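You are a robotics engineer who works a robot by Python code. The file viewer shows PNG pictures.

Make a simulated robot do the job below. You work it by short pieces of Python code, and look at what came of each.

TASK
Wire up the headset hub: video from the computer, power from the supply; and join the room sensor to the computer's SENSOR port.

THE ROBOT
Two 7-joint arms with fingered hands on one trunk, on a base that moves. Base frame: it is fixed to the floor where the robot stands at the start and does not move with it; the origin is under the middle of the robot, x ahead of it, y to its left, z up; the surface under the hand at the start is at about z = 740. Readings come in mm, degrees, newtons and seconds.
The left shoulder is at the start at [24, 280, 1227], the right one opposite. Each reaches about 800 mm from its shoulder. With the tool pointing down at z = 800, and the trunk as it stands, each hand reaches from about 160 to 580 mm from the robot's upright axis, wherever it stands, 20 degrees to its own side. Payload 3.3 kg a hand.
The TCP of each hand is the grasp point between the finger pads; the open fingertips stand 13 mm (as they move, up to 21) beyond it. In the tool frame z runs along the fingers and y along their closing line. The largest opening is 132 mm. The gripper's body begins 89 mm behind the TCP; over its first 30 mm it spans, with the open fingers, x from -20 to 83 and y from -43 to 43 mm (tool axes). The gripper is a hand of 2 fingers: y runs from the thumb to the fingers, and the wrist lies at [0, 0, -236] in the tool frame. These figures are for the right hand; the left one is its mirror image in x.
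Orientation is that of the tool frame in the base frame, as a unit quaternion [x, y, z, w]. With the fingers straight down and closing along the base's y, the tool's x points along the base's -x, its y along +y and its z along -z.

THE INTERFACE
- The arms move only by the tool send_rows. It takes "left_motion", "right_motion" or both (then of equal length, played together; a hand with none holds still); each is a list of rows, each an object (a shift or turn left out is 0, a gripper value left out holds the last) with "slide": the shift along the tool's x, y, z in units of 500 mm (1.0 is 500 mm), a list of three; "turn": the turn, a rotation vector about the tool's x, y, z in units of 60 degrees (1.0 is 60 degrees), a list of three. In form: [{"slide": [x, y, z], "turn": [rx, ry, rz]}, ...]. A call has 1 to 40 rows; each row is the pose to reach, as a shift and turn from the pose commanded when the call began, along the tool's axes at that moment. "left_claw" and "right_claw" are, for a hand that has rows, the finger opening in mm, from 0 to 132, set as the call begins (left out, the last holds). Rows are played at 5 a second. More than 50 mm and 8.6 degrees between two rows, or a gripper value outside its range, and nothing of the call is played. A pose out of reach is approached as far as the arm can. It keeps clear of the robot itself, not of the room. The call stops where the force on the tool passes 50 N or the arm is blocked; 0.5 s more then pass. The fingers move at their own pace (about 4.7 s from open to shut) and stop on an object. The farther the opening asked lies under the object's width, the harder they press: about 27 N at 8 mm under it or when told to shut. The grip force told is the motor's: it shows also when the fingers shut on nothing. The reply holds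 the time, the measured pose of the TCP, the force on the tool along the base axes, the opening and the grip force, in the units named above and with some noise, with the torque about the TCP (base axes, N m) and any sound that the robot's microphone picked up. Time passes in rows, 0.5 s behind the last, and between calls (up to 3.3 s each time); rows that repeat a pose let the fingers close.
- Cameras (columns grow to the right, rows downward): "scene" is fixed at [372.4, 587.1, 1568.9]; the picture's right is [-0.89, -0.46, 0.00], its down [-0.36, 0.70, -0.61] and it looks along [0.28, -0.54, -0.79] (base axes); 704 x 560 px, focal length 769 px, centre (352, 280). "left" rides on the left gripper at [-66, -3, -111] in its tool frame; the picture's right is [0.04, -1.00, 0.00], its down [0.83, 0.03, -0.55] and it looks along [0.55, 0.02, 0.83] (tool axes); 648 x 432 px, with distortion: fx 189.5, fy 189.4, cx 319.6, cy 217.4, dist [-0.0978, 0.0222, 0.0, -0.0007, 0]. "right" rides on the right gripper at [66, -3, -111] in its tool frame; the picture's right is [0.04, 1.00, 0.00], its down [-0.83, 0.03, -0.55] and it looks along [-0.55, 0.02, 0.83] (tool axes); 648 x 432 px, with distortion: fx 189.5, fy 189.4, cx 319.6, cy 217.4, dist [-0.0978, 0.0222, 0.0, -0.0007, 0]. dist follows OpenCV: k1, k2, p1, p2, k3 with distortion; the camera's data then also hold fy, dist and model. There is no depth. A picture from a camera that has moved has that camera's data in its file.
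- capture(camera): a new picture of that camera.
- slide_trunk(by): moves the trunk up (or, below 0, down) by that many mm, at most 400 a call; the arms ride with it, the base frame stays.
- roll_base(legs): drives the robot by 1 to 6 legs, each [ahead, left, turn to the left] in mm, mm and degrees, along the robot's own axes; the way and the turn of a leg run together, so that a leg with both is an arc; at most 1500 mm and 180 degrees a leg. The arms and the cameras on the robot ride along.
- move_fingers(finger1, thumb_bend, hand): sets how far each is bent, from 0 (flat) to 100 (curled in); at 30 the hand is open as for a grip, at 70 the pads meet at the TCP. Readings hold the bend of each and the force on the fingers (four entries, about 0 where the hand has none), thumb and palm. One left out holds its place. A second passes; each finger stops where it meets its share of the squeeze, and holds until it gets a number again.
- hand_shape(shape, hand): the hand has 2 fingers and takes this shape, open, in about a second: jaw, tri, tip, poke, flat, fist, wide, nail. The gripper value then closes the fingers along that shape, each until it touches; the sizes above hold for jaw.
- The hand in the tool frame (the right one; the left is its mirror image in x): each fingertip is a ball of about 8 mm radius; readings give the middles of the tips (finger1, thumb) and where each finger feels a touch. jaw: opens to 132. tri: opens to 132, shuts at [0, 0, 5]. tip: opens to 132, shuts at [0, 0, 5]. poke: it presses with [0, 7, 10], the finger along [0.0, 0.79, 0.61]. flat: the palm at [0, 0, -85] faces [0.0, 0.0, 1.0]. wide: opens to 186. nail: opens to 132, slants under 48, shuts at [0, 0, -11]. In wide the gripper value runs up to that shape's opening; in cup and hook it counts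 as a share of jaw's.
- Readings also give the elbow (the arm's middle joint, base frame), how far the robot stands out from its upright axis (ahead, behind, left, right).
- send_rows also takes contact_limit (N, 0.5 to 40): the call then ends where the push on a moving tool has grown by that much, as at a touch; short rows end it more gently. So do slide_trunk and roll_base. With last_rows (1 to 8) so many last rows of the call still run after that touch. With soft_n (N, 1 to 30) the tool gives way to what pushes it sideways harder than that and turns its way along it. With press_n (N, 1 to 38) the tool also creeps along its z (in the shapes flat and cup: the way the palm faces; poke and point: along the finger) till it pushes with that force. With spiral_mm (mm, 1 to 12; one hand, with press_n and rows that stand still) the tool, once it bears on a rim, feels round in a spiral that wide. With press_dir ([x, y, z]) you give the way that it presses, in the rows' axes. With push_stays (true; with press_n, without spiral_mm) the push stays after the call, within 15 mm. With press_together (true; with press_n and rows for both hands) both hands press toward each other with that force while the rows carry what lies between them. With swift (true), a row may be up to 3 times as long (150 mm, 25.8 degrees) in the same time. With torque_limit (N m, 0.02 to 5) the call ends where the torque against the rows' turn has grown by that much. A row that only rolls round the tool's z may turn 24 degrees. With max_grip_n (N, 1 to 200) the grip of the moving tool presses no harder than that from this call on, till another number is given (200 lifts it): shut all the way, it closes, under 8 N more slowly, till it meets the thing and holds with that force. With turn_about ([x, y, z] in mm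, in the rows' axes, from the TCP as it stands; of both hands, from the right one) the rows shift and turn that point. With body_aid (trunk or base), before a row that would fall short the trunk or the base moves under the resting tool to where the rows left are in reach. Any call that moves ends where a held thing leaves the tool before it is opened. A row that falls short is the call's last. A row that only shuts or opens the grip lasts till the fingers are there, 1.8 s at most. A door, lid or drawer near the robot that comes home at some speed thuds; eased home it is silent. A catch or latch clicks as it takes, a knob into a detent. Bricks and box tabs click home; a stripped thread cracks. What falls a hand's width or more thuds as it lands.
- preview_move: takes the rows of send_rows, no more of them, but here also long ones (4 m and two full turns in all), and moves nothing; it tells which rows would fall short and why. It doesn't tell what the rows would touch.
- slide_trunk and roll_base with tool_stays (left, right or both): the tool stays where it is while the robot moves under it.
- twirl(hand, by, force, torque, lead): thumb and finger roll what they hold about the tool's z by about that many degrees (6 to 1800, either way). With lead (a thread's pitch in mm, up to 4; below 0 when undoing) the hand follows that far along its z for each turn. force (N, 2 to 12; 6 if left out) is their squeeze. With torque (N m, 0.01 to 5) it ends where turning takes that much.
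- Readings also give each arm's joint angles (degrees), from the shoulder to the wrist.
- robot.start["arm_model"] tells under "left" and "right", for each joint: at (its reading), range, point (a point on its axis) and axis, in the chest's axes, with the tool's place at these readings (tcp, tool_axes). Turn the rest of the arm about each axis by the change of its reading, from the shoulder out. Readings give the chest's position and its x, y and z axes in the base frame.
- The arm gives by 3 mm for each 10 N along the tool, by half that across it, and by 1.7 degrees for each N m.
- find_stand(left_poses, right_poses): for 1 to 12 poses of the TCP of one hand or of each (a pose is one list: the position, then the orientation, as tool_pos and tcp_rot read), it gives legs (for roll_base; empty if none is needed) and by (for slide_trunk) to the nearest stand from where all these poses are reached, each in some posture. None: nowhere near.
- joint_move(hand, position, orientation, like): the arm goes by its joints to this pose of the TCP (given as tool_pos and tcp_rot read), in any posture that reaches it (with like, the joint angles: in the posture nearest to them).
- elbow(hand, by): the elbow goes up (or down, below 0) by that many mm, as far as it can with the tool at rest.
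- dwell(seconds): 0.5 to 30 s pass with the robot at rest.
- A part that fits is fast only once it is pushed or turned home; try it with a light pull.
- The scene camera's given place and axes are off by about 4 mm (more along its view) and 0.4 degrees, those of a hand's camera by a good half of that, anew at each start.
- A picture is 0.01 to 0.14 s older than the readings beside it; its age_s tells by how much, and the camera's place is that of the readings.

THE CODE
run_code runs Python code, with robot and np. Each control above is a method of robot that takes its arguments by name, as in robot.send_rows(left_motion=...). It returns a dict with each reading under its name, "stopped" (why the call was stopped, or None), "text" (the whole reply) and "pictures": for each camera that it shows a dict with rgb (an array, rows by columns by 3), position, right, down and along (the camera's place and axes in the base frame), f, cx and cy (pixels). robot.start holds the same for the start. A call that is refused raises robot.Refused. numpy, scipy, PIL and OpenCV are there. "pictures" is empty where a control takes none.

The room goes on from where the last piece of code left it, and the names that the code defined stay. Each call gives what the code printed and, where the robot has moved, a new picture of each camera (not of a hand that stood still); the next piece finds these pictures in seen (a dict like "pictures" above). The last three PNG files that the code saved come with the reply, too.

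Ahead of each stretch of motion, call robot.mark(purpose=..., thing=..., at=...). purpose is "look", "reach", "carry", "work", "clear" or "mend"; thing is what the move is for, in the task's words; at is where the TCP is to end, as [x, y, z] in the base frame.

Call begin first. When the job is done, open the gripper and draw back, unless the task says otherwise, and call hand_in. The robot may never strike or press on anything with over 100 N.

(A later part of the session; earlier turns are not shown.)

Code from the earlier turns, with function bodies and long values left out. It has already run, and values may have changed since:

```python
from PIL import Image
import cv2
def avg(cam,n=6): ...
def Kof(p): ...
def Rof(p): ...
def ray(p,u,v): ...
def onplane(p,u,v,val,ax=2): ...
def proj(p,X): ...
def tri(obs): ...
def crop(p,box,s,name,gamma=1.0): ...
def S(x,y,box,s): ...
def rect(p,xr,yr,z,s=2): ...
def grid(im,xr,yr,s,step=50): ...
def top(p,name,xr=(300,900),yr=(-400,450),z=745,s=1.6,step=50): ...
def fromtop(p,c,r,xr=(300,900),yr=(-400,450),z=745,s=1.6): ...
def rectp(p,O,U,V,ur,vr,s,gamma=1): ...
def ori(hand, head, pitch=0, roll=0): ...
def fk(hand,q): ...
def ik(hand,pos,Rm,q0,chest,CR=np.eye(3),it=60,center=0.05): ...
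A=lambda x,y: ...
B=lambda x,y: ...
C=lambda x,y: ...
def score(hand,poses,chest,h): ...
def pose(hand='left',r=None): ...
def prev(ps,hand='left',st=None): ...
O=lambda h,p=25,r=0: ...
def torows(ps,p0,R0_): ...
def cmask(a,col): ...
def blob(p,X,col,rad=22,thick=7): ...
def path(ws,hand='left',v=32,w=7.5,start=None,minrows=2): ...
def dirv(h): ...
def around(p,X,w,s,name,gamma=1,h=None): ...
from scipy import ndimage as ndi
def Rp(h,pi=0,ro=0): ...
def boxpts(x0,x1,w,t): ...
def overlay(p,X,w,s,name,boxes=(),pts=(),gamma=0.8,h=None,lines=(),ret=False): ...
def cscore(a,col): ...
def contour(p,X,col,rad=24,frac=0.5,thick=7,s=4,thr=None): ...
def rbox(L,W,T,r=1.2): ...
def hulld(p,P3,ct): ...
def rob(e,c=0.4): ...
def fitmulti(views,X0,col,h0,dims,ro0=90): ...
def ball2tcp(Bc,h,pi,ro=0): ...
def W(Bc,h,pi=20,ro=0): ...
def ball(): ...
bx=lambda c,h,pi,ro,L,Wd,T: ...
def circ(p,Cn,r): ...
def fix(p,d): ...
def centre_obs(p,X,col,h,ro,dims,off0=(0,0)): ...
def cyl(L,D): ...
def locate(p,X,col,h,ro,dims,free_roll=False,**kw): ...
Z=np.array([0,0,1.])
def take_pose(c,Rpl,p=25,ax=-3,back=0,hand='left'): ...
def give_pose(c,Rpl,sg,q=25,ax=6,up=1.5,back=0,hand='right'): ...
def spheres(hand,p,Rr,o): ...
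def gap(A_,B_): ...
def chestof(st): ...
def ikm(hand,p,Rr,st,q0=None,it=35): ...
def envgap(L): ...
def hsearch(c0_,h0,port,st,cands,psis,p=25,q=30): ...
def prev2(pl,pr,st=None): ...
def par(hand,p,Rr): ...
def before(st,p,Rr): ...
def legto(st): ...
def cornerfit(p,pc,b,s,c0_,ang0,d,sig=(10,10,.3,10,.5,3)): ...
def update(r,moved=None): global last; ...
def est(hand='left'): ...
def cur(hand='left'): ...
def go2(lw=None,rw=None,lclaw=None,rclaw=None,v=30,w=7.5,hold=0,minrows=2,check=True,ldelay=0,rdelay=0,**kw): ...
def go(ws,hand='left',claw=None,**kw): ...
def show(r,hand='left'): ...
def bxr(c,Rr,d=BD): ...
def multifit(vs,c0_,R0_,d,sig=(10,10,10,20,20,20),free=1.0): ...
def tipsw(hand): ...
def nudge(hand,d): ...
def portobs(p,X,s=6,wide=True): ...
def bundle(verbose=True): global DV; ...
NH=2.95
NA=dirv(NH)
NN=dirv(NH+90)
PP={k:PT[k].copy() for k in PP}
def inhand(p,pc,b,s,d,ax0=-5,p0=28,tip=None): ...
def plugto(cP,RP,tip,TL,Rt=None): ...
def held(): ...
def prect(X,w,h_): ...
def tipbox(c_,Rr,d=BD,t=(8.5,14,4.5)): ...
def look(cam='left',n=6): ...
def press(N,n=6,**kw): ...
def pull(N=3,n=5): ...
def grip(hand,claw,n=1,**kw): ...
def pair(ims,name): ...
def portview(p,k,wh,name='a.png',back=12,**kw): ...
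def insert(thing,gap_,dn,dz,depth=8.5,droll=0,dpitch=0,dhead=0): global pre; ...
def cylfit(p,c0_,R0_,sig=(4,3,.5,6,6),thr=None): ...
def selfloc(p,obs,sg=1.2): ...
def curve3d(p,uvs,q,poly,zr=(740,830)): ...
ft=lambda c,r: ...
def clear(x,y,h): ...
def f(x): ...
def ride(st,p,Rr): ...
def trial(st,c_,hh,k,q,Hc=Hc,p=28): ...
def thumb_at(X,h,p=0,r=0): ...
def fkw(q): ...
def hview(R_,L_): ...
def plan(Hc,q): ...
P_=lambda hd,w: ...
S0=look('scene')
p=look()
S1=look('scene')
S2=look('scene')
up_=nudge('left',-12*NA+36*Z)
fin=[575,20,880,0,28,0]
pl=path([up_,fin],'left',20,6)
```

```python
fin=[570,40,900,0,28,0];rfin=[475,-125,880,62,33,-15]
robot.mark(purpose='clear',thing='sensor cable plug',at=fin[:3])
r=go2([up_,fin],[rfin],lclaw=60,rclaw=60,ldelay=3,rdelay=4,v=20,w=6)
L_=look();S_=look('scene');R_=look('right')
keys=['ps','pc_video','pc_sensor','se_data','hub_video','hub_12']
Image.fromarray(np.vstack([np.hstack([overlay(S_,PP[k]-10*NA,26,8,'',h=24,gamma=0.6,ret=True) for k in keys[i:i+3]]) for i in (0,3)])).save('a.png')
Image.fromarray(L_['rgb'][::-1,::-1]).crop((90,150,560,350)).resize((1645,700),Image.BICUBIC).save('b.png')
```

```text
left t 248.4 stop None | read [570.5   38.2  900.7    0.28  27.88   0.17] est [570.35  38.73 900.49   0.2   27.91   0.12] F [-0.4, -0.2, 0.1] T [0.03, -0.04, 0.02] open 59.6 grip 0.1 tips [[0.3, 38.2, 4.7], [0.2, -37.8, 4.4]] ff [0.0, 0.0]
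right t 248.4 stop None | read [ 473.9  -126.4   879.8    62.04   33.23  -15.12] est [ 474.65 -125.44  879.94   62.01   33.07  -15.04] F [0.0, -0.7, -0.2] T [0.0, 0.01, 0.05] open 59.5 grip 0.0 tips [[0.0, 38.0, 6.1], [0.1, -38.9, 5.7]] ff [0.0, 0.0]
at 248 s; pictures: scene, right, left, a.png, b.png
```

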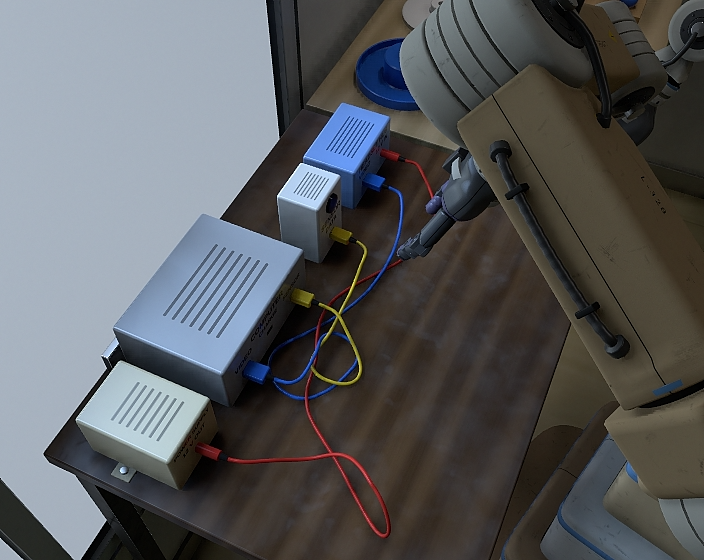

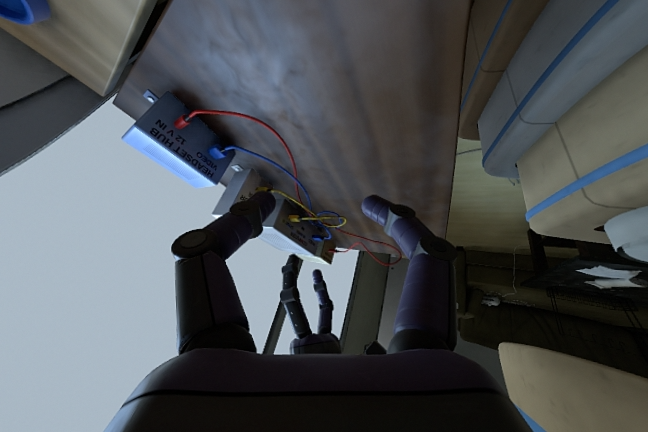

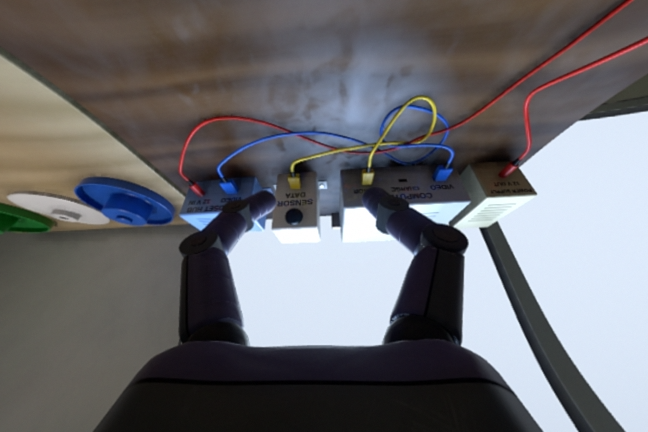

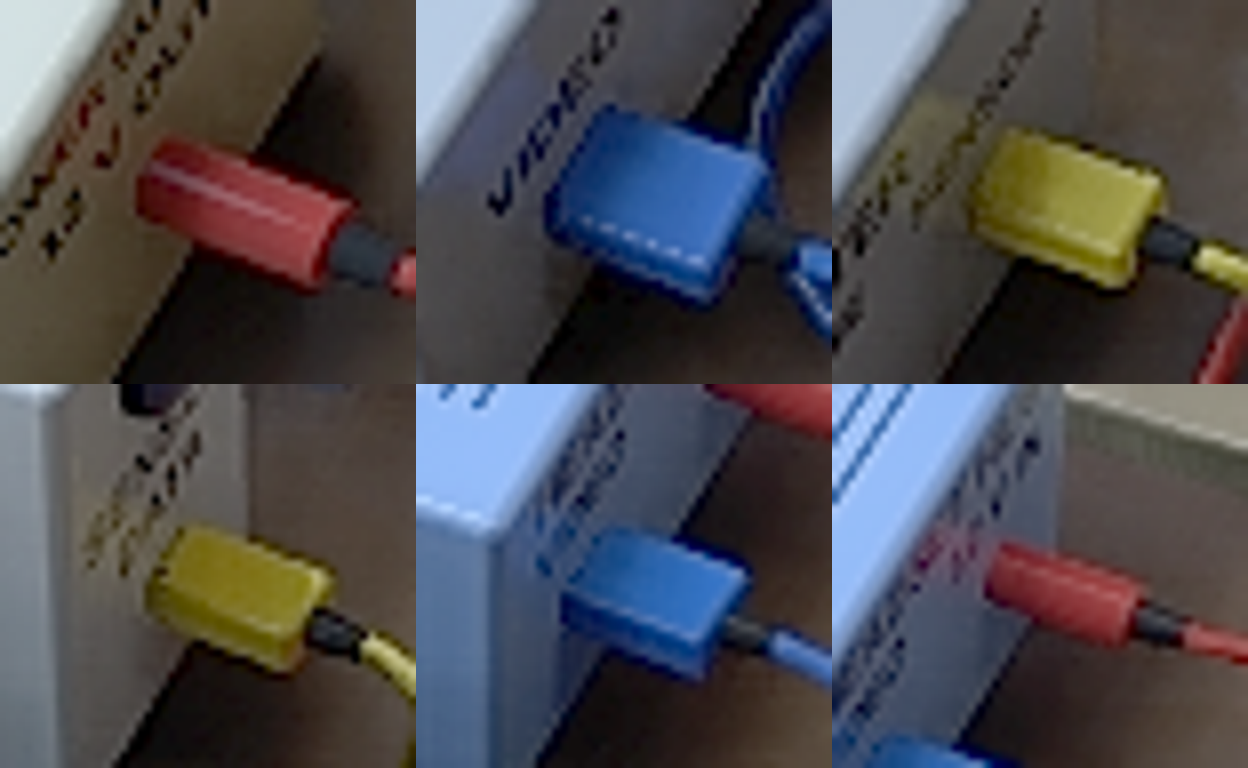

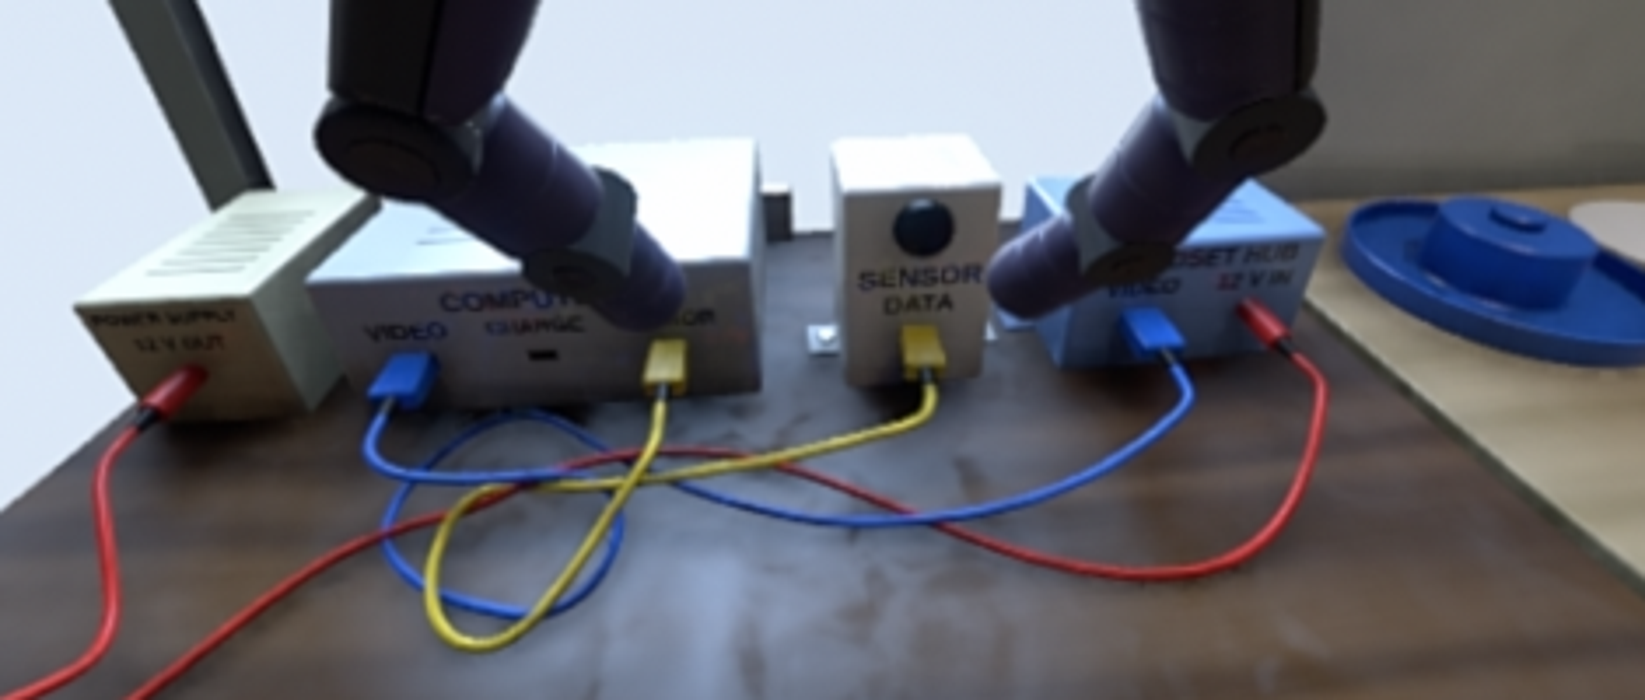

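```python
S3=look('scene')
def prof(S,k):
    s=np.arange(-8,14,.25);out=[]
    for t in s:
        X=np.array([PP[k]-t*NA+n*NN+4.6*Z for n in np.linspace(-5,5,11)]);uv=proj(S,X)
        im=S['rgb'].astype(float);y=(im[...,0]+im[...,1])/2-im[...,2]
        out.append(ndi.map_coordinates(y,[uv[:,1],uv[:,0]],order=1).mean())
    out=np.array(out);lo=out[:30].min();hi=np.median(out[-24:]);i=np.nonzero(out<(lo+hi)/2)[0][-1];return s[i]
print('se_data edge pressed/pulled/now',[prof(S,'se_data') for S in (S1,S2,S3)],'pc_sensor',prof(S3,'pc_sensor'))
st0=robot.start['pictures']['scene']['rgb']
Image.fromarray(np.hstack([st0,S3['rgb'].astype(np.uint8)])).save('a.png')
```

```text
se_data edge pressed/pulled/now [np.float64(0.5), np.float64(2.0), np.float64(2.25)] pc_sensor 2.25
at 248 s; pictures: a.png
```

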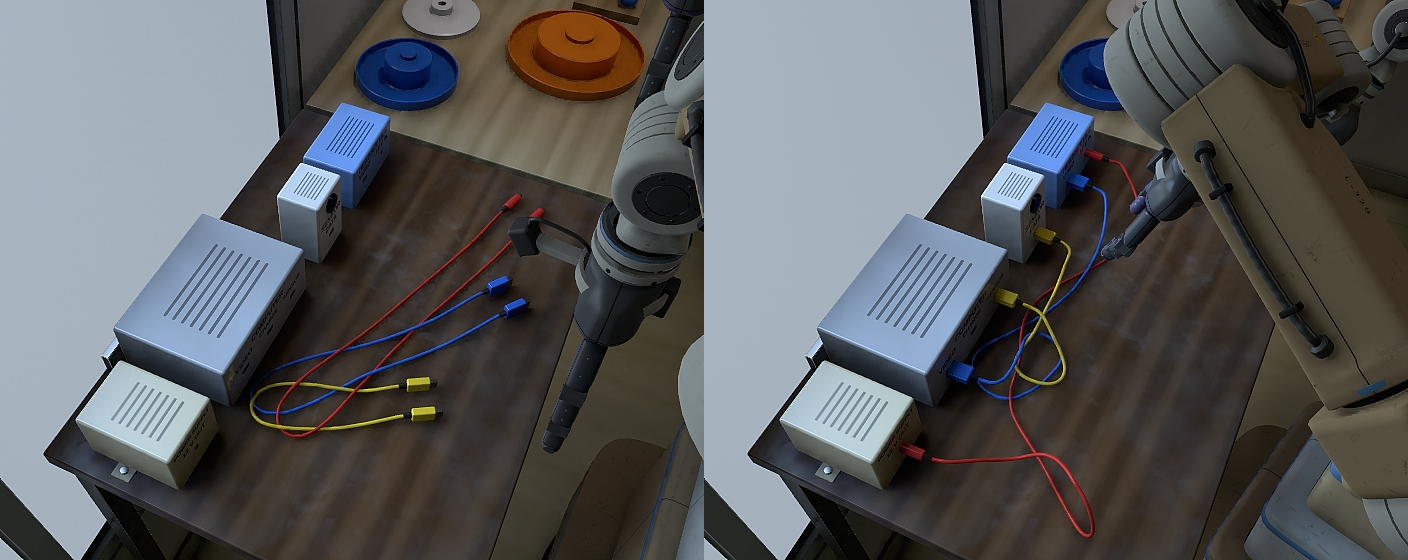

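```python
def big(cam,n=24):
    ps=[look(cam) for _ in range(n//4)];p=dict(ps[0]);p['rgb']=np.mean([q_['rgb'].astype(float) for q_ in ps],0).round().astype(np.uint8);return p
S4=big('scene')
def topv(S,k,zz=4.65):
    s=12;u=np.arange(-10,45,1/s);v=np.arange(-16,22,1/s);U,V=np.meshgrid(u,v)
    X=PP[k]-U.reshape(-1,1)*NA+V.reshape(-1,1)*NN+zz*Z;uv=proj(S,X).astype(np.float32)
    im=cv2.remap(S['rgb'].astype(np.uint8),uv[:,0].reshape(U.shape),uv[:,1].reshape(U.shape),cv2.INTER_CUBIC)
    raw=im.copy();im=(255*(im/255.)**.6).astype(np.uint8)
    for t in range(-10,45,5): cv2.line(im,((t+10)*s,0),((t+10)*s,im.shape[0] if t==0 else 25),(255,0,255),1)
    return im,raw[(16-5)*s:(16+3)*s].astype(float).mean(0),u
A=[topv(S1,'se_data'),topv(S2,'se_data'),topv(S4,'se_data'),topv(S4,'pc_sensor')]
Image.fromarray(np.vstack([np.hstack([A[0][0],A[1][0]]),np.hstack([A[2][0],A[3][0]])])).save('a.png')
for a in A: print((a[1]@[.299,.587,.114])[60:200:6].round().astype(int))
print(A[0][2][60:200:6].round(1))
```

```text
[29 29 31 35 38 39 36 34 31 30 34 43 50 52 49 46 46 47 47 48 48 48 48 48]
[28 28 30 34 37 36 34 33 33 31 26 22 26 36 46 50 49 47 46 46 46 47 47 48]
[38 37 41 47 52 52 50 49 50 48 40 30 27 34 46 55 59 58 56 55 56 57 57 57]
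[19 21 25 31 34 33 30 29 28 26 25 28 34 39 42 42 42 42 42 43 45 46 46 47]
[-5.  -4.5 -4.  -3.5 -3.  -2.5 -2.  -1.5 -1.  -0.5  0.   0.5  1.   1.5
  2.   2.5  3.   3.5  4.   4.5  5.   5.5  6.   6.5]
at 248 s; pictures: a.png
```

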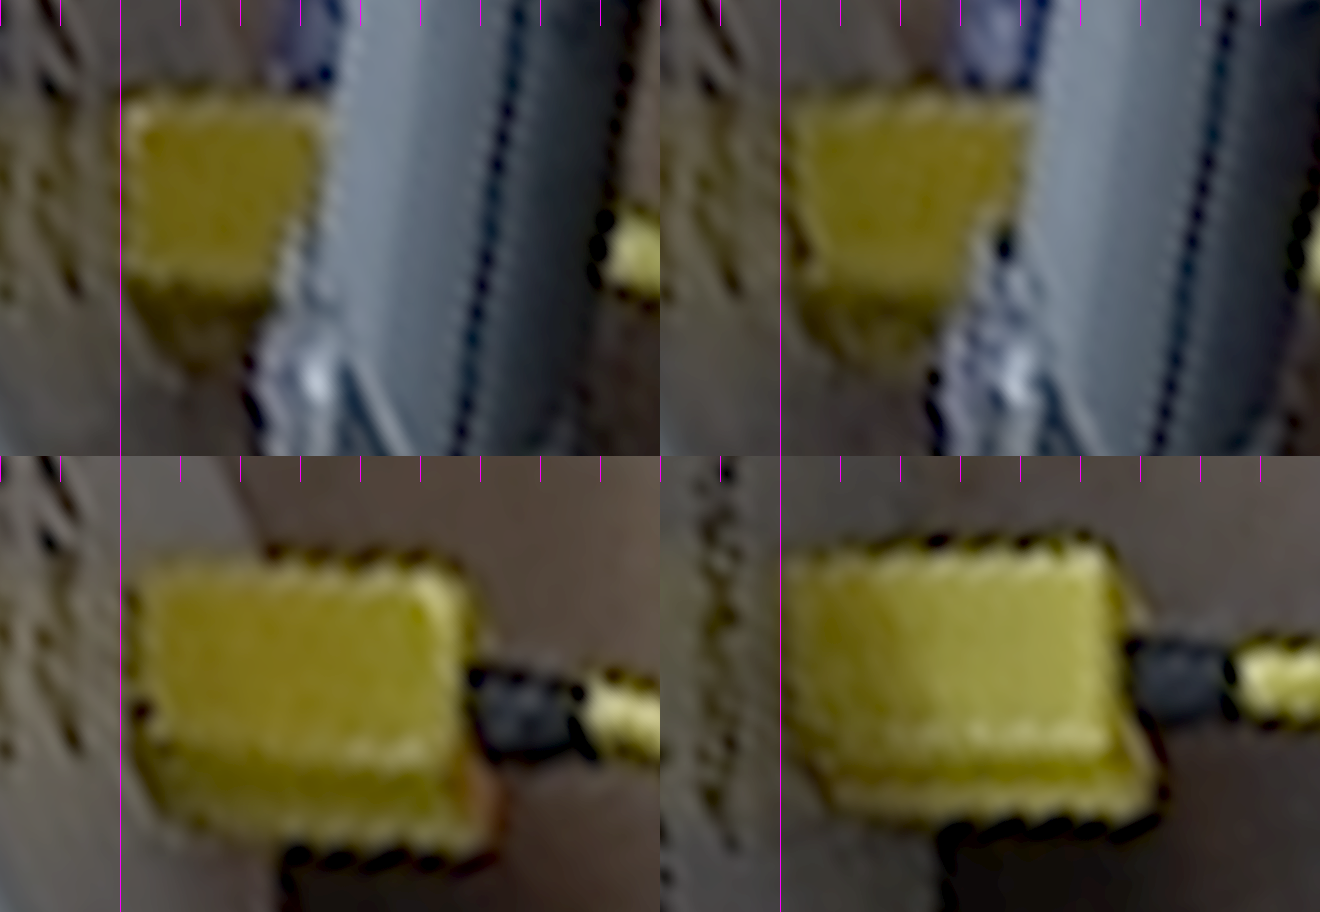

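```python
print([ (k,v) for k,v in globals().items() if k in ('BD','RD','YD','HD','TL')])
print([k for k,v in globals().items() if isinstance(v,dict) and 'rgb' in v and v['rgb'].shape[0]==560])
SS=dict(S4);SS['rgb']=st0
ims=[]
for k in keys:
    row=[]
    for S_ in (SS,S4):
        im=rectp(S_,PP[k],-NN,Z,(-22,22),(-16,30),5,gamma=.55).copy()
        cv2.line(im,(110,0),(110,229),(255,0,255),1);cv2.line(im,(0,150),(219,150),(255,0,255),1);row.append(im)
    ims.append(np.vstack(row))
Image.fromarray(np.hstack(ims)).save('a.png')
for k in keys:
    try:
        Xo,wh,_=portobs(SS,PP[k],wide=k not in('ps','hub_12'));print(k,((Xo-PP[k])@np.array([NN,Z]).T).round(2),np.round(wh,1))
    except Exception as e: print(k,e)
```

```text
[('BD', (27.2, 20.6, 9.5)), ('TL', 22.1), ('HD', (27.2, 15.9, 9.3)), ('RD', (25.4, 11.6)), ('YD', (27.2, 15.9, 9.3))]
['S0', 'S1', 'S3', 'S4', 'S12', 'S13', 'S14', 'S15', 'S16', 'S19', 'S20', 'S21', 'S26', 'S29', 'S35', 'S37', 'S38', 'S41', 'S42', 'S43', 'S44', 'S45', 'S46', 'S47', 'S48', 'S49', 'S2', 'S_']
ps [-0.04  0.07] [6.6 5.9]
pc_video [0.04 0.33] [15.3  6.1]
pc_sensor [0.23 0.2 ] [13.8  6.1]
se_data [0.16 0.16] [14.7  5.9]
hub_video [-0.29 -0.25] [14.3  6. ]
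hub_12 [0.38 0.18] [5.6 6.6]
at 248 s; pictures: a.png
```

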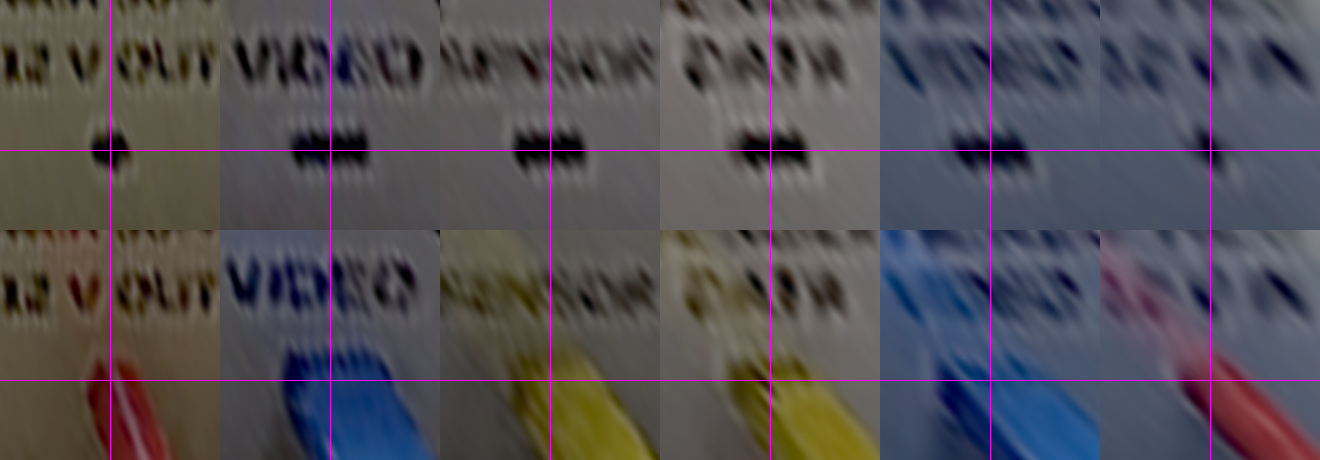

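```python
A={k:topv(S4,k,zz={'ps':0,'hub_12':0}.get(k,4.7)) for k in keys}
Image.fromarray(np.vstack([np.hstack([A[a][0],A[b_][0]]) for a,b_ in (('ps','hub_12'),('pc_video','hub_video'),('pc_sensor','se_data'))])).save('a.png')
# along-axis profile on the cable axis: dark strain relief -> coloured cable
def axisprof(S,k):
    u=np.arange(20,46,.5);out=[]
    for t in u:
        uv=proj(S,np.array([PP[k]-t*NA+n*NN for n in np.linspace(-3,3,13)]));out.append(ndi.map_coordinates(S['rgb'].astype(float).max(2),[uv[:,1],uv[:,0]],order=1).mean())
    return u,np.array(out)
for k in keys:
    print(k,(A[k][1]@[.299,.587,.114])[84:180:6].round().astype(int))
print(A[k][2][84:180:6].round(1))
# how far the computer has moved: register its top between the start and now
def shift(Sa,Sb,O_):
    a,b_=[rectp(S,O_,NA,NN,(-45,45),(-70,70),3).astype(np.float32).mean(2) for S in (Sa,Sb)]
    W=np.eye(2,3,dtype=np.float32);cc,W=cv2.findTransformECC(a,b_,W,cv2.MOTION_EUCLIDEAN);c=np.array([135,210,1]);return ((W@c-c[:2])/3*[1,-1]).round(2),round(np.degrees(W[0,1]),2),round(cc,3)
print('computer moved (NA,NN)',shift(SS,S4,PP['pc_charge']+[75,4,45.4]))
```

```text
ps [27 29 28 22 15 14 15 16 16 17 17 19 20 20 20 20]
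pc_video [31 28 28 30 29 21 12  8 12 16 17 16 15 15 16 18]
pc_sensor [34 33 30 29 28 26 25 28 33 39 42 42 42 42 42 43]
se_data [52 52 50 49 50 48 41 30 27 33 46 55 59 58 56 55]
hub_video [30 35 37 36 35 34 32 27 24 24 27 30 31 31 31 31]
hub_12 [44 44 42 37 33 30 29 30 31 32 33 35 37 36 34 32]
[-3.  -2.5 -2.  -1.5 -1.  -0.5  0.   0.5  1.   1.5  2.   2.5  3.   3.5
  4.   4.5]
computer moved (NA,NN) (array([ 0.26, -0.07]), np.float32(-0.27), 0.987)
at 248 s; pictures: a.png
```

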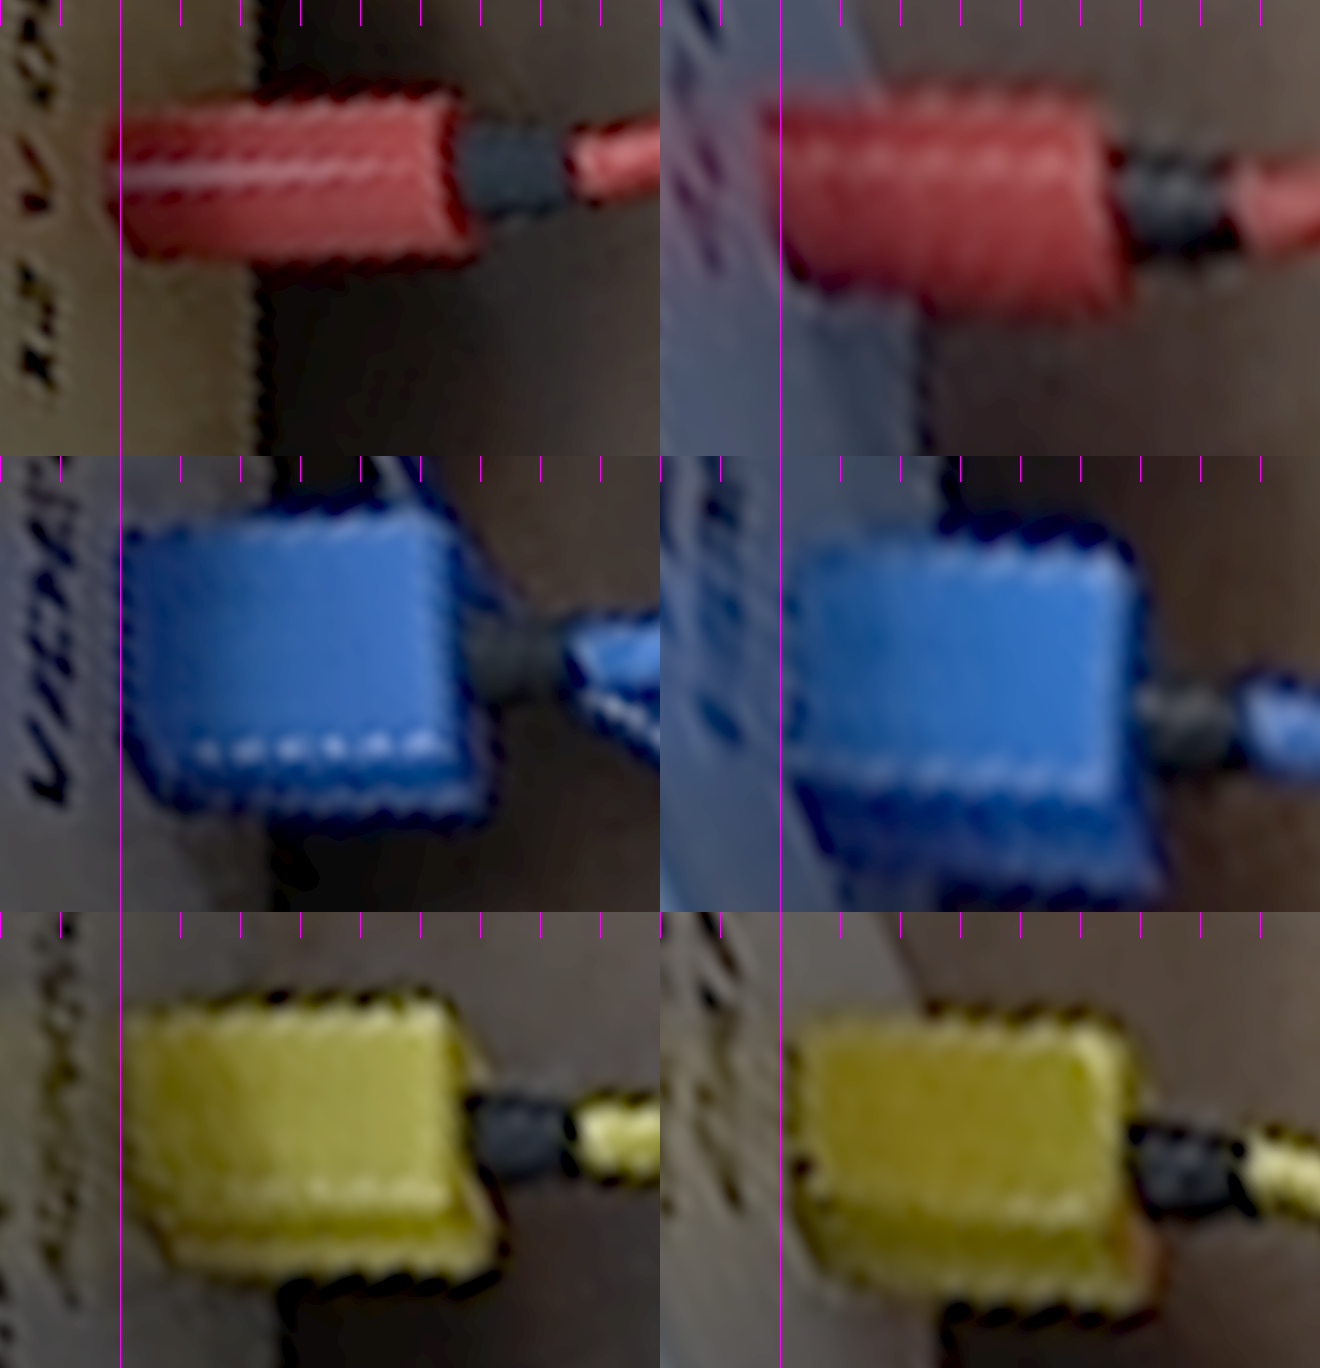

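```python
gs=np.array([689.8,-1.9,776.6,NH,28,0])
robot.mark(purpose='mend',thing='sensor cable plug',at=gs[:3].tolist())
go([gs+np.r_[-14*NA+36*Z,0,0,0],gs],claw=28,v=18,w=6)
p=look();portview(p,'se_data',(13.5,5.9),back=12)
```

```text
left t 251.5 stop None | read [690.7   -3.4  776.2    2.73  27.8    0.03] est [690.41  -2.92 776.33   2.8   27.86   0.02] F [-0.2, 0.6, 0.0] T [0.03, 0.04, -0.03] open 28.1 grip 0.0 tips [[-0.3, 21.0, 4.6], [-0.2, -23.3, 3.8]] ff [0.1, 0.0]
at 251 s; pictures: scene, left, a.png
```

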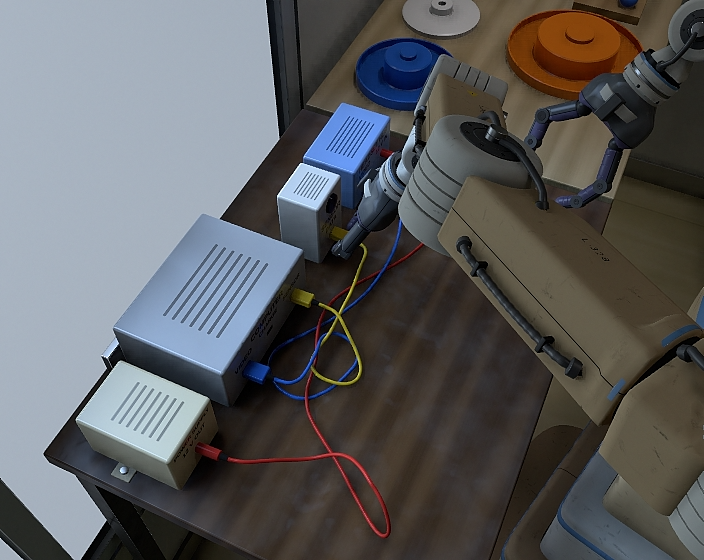

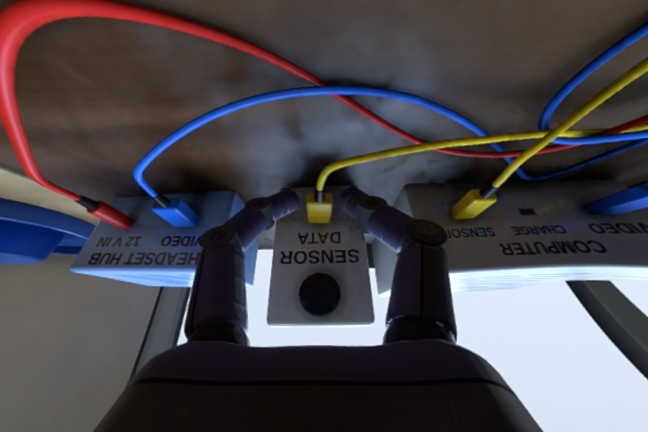

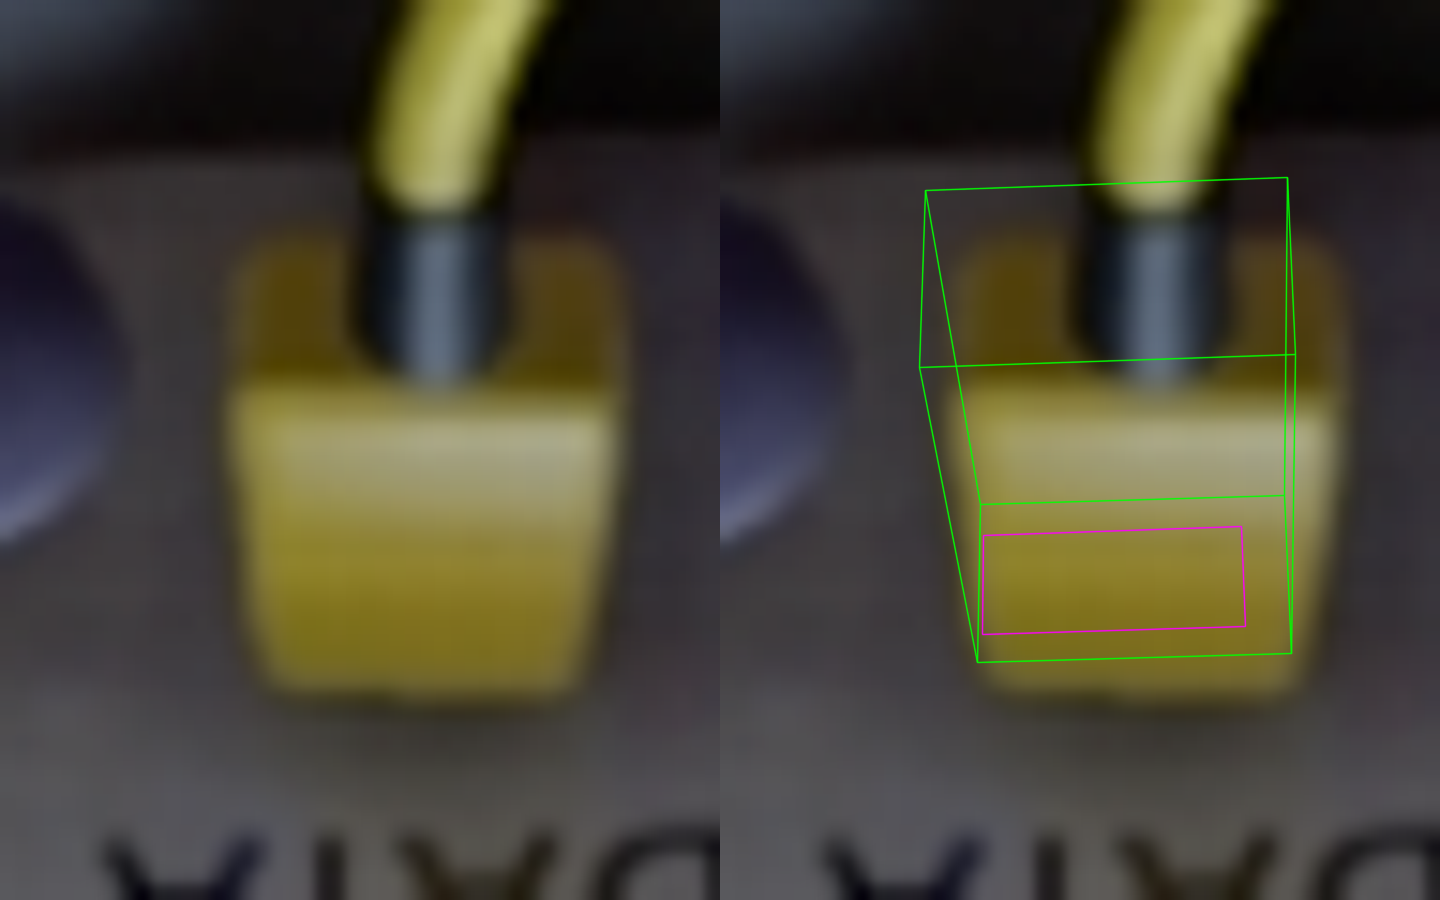

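```python
robot.mark(purpose='mend',thing='sensor cable plug',at=(gs[:3]+2*NA).tolist())
go([nudge('left',0.6*NN+0.7*Z)],claw=0,minrows=1,hold=5)
Sg=look('scene')
press(18,5)
Sp=look('scene')
A=[topv(S_,'se_data') for S_ in (S1,S4,Sg,Sp)]
Image.fromarray(np.vstack([np.hstack([A[0][0],A[1][0]]),np.hstack([A[2][0],A[3][0]])])).save('a.png')
for a in A: print((a[1]@[.299,.587,.114])[84:180:6].round().astype(int))
print(A[0][2][84:180:6].round(1))
```

```text
left t 253.6 stop None | read [689.4   -1.8  775.9    2.59  27.79  -0.05] est [689.97  -2.1  776.56   2.71  27.83  -0.01] F [3.0, 0.4, 0.3] T [-0.03, -0.01, -0.06] open 13.8 grip 27.7 tips [[-0.1, 12.4, 5.4], [-0.5, -13.7, 4.4]] ff [23.9, 23.8]
    left_mean force [1.8, -0.11, 0.07]
    left_touch [[-0.1, 8.9, 5.2], [-0.5, -7.7, 3.9]]
left t 254.8 stop None | read [692.2   -3.7  775.     2.36  26.96   0.02] est [692.18  -3.68 775.02   2.37  26.97   0.02] F [-17.5, 1.1, 0.3] T [0.03, 0.04, 0.04] open 14.0 grip 27.2 tips [[0.2, 12.4, 4.0], [-0.4, -12.5, 4.1]] ff [25.2, 27.3]
    left_mean force [-12.01, 1.2, -0.21]
    left_touch [[0.3, 9.4, 3.5], [0.0, -8.5, 3.9]]
went [ 9.33 -1.3  -0.98]
[38 39 36 34 31 30 34 43 50 52 49 46 46 47 47 48]
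[52 52 50 49 50 48 40 30 27 34 46 55 59 58 56 55]
[38 37 34 32 31 29 27 30 38 49 54 54 51 49 50 50]
[38 37 34 30 29 33 40 48 52 52 49 48 48 49 49 50]
[-3.  -2.5 -2.  -1.5 -1.  -0.5  0.   0.5  1.   1.5  2.   2.5  3.   3.5
  4.   4.5]
at 255 s; pictures: scene, left, a.png
```

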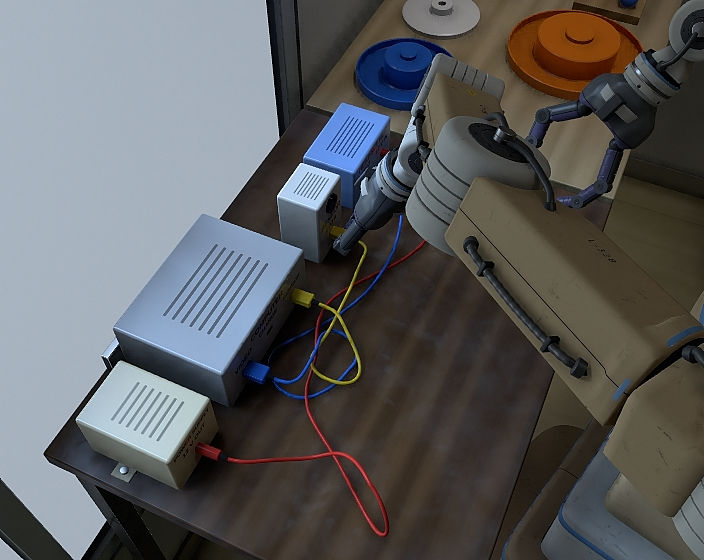

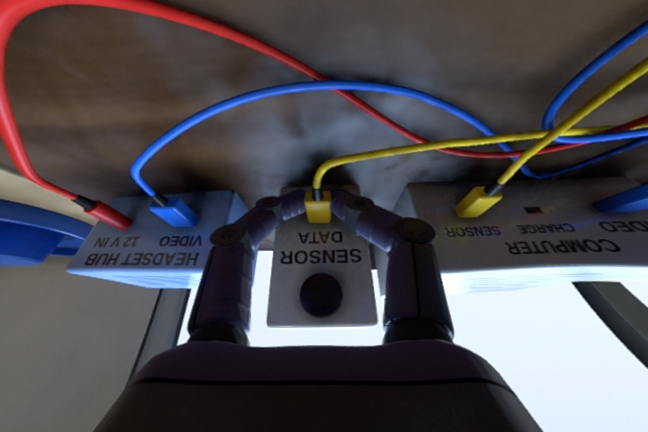

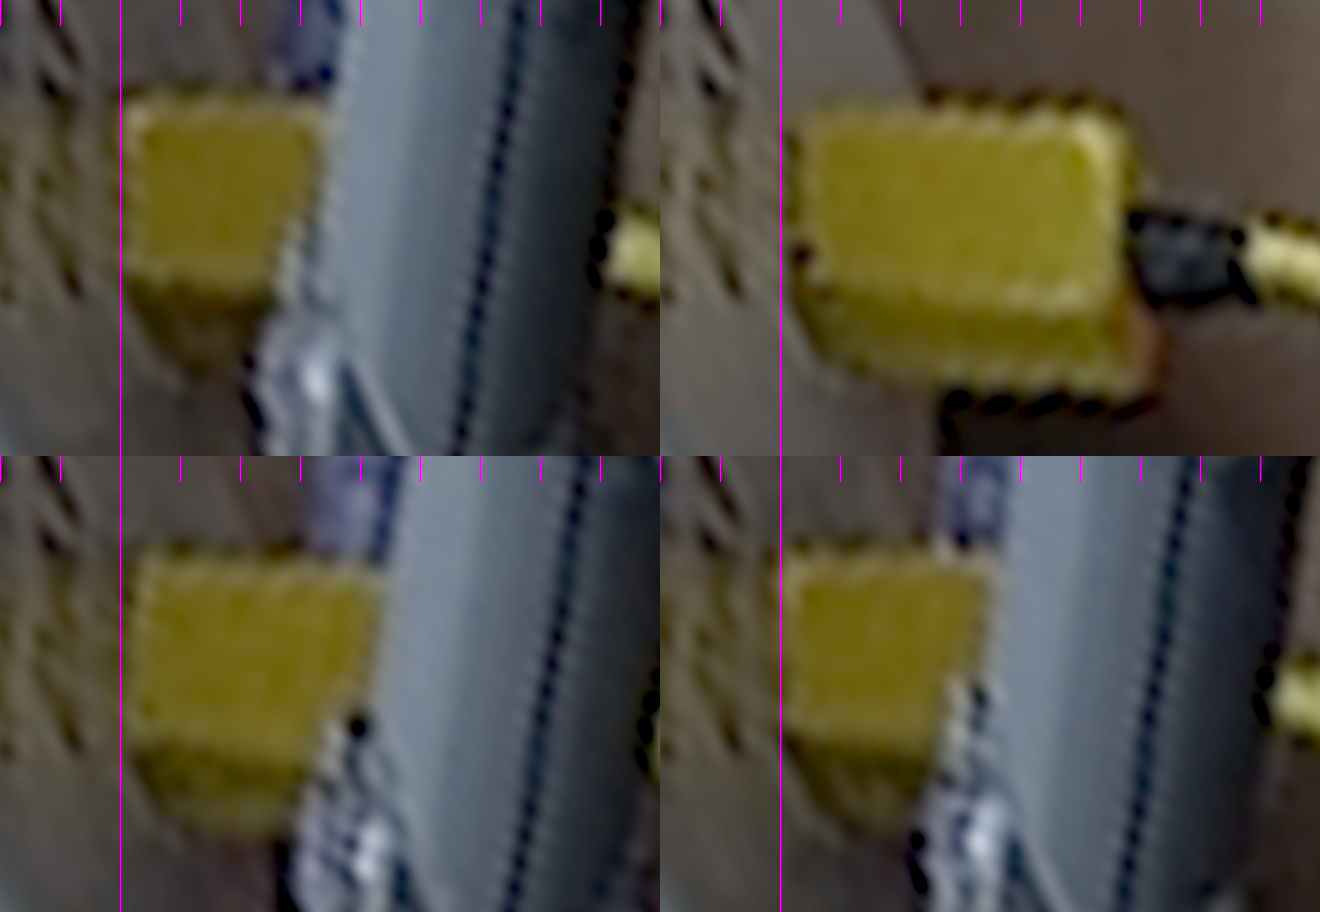

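```python
robot.mark(purpose='clear',thing='sensor cable plug',at=fin[:3])
go([nudge('left',-14*NA+36*Z),fin],claw=60,ldelay=3,v=20,w=6)
S5=big('scene')
A={k:topv(S5,k,zz={'ps':0,'hub_12':0}.get(k,4.7)) for k in keys}
Image.fromarray(np.vstack([np.hstack([A[a][0],A[b_][0]]) for a,b_ in (('ps','hub_12'),('pc_video','hub_video'),('pc_sensor','se_data'))])).save('a.png')
for k in keys: print(k,(A[k][1]@[.299,.587,.114])[84:180:6].round().astype(int))
print(A[k][2][84:180:6].round(1))
```

```text
left t 260.0 stop None | read [576.5   41.5  900.7    0.53  28.82  -0.25] est [574.62  41.07 900.5    0.37  28.58  -0.18] F [0.1, -0.4, -0.1] T [0.0, 0.03, 0.0] open 60.0 grip 0.0 tips [[-0.5, 37.5, 4.5], [0.3, -38.8, 3.4]] ff [0.1, 0.0]
ps [26 28 27 22 16 14 15 16 17 17 18 19 20 20 21 21]
pc_video [31 28 27 29 29 22 12  8 12 16 17 17 16 16 17 18]
pc_sensor [34 33 31 28 27 25 25 28 34 40 43 42 41 42 42 44]
se_data [51 51 50 48 47 45 43 44 48 51 52 51 51 52 53 53]
hub_video [30 35 37 36 35 34 32 27 24 25 28 30 31 31 30 30]
hub_12 [45 44 42 37 33 30 30 30 31 32 33 35 36 36 34 32]
[-3.  -2.5 -2.  -1.5 -1.  -0.5  0.   0.5  1.   1.5  2.   2.5  3.   3.5
  4.   4.5]
at 260 s; pictures: scene, left, a.png
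```

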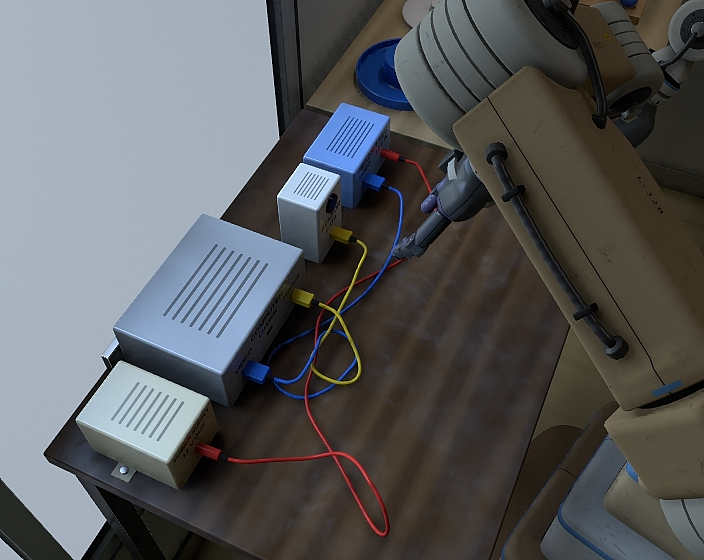

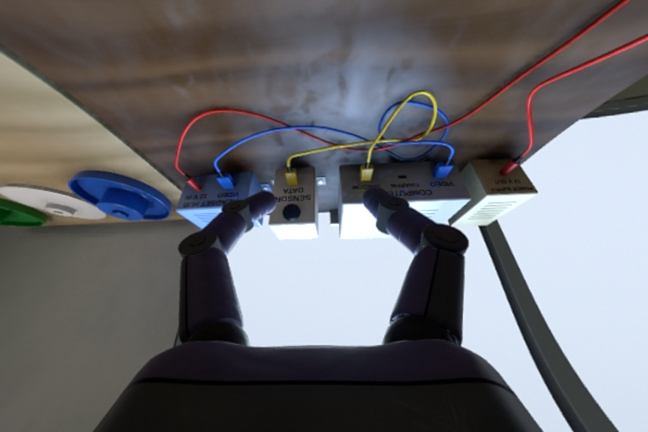

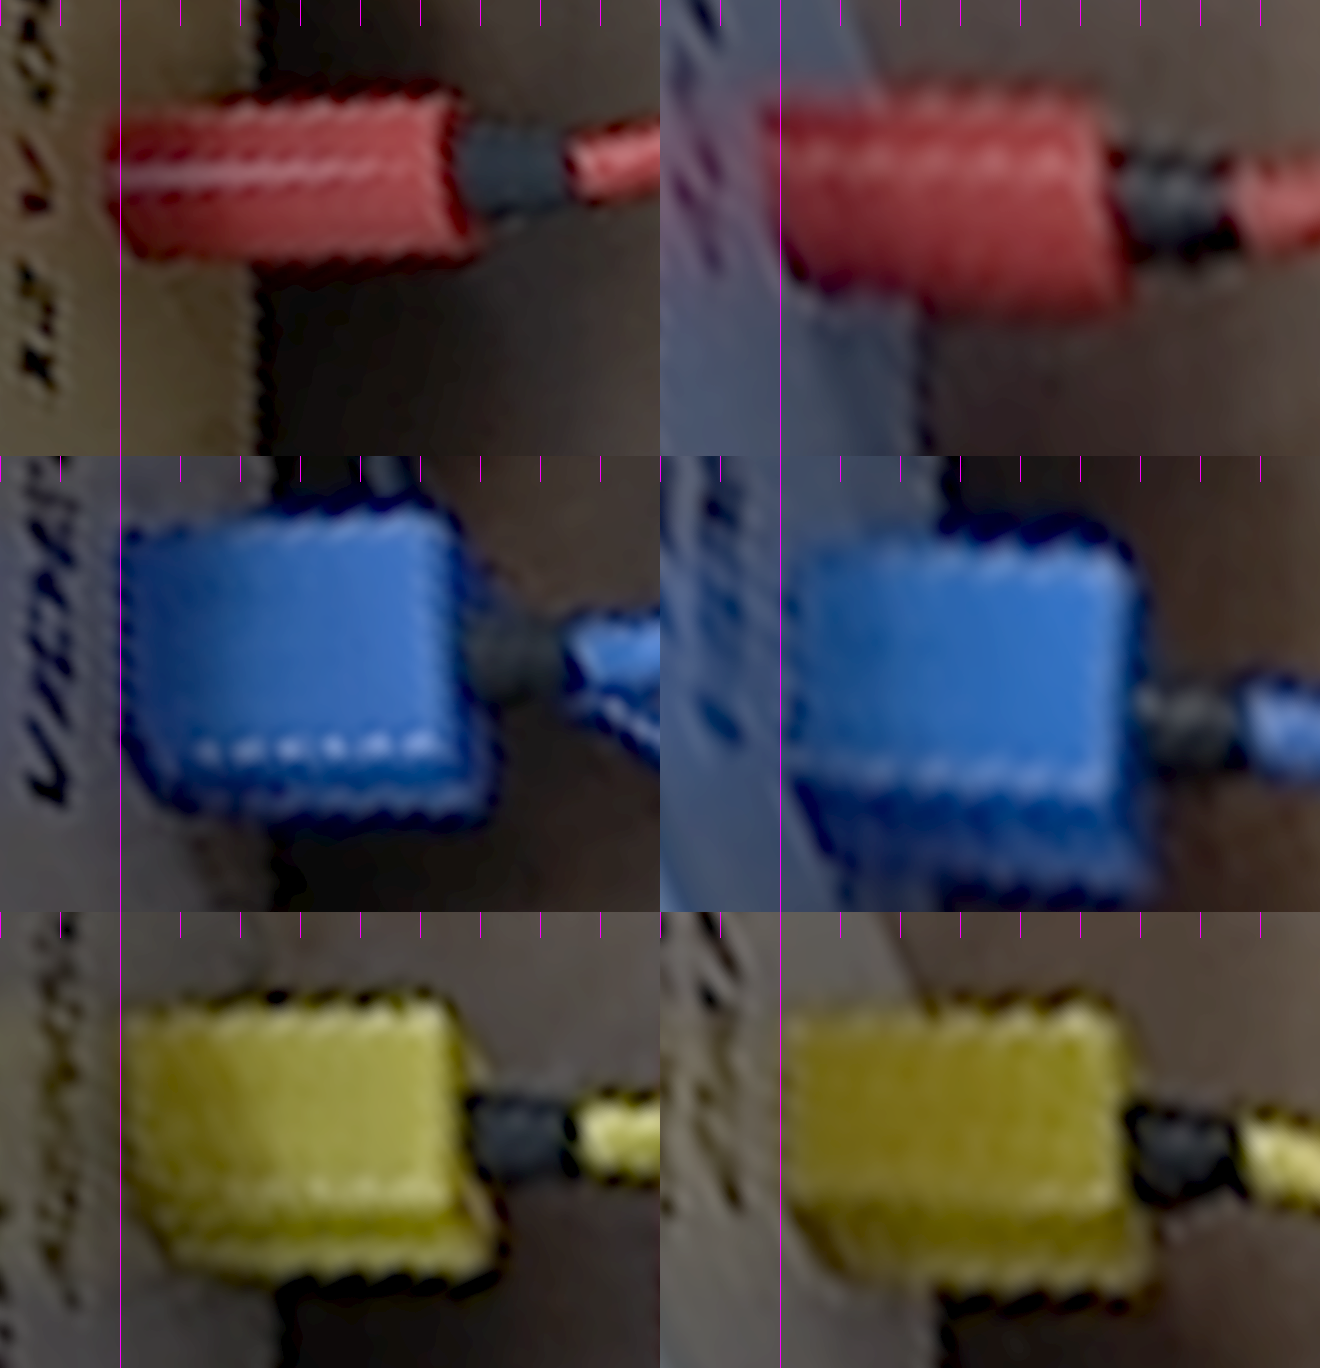

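Request:
hand_in()

```text
Handed in.
```

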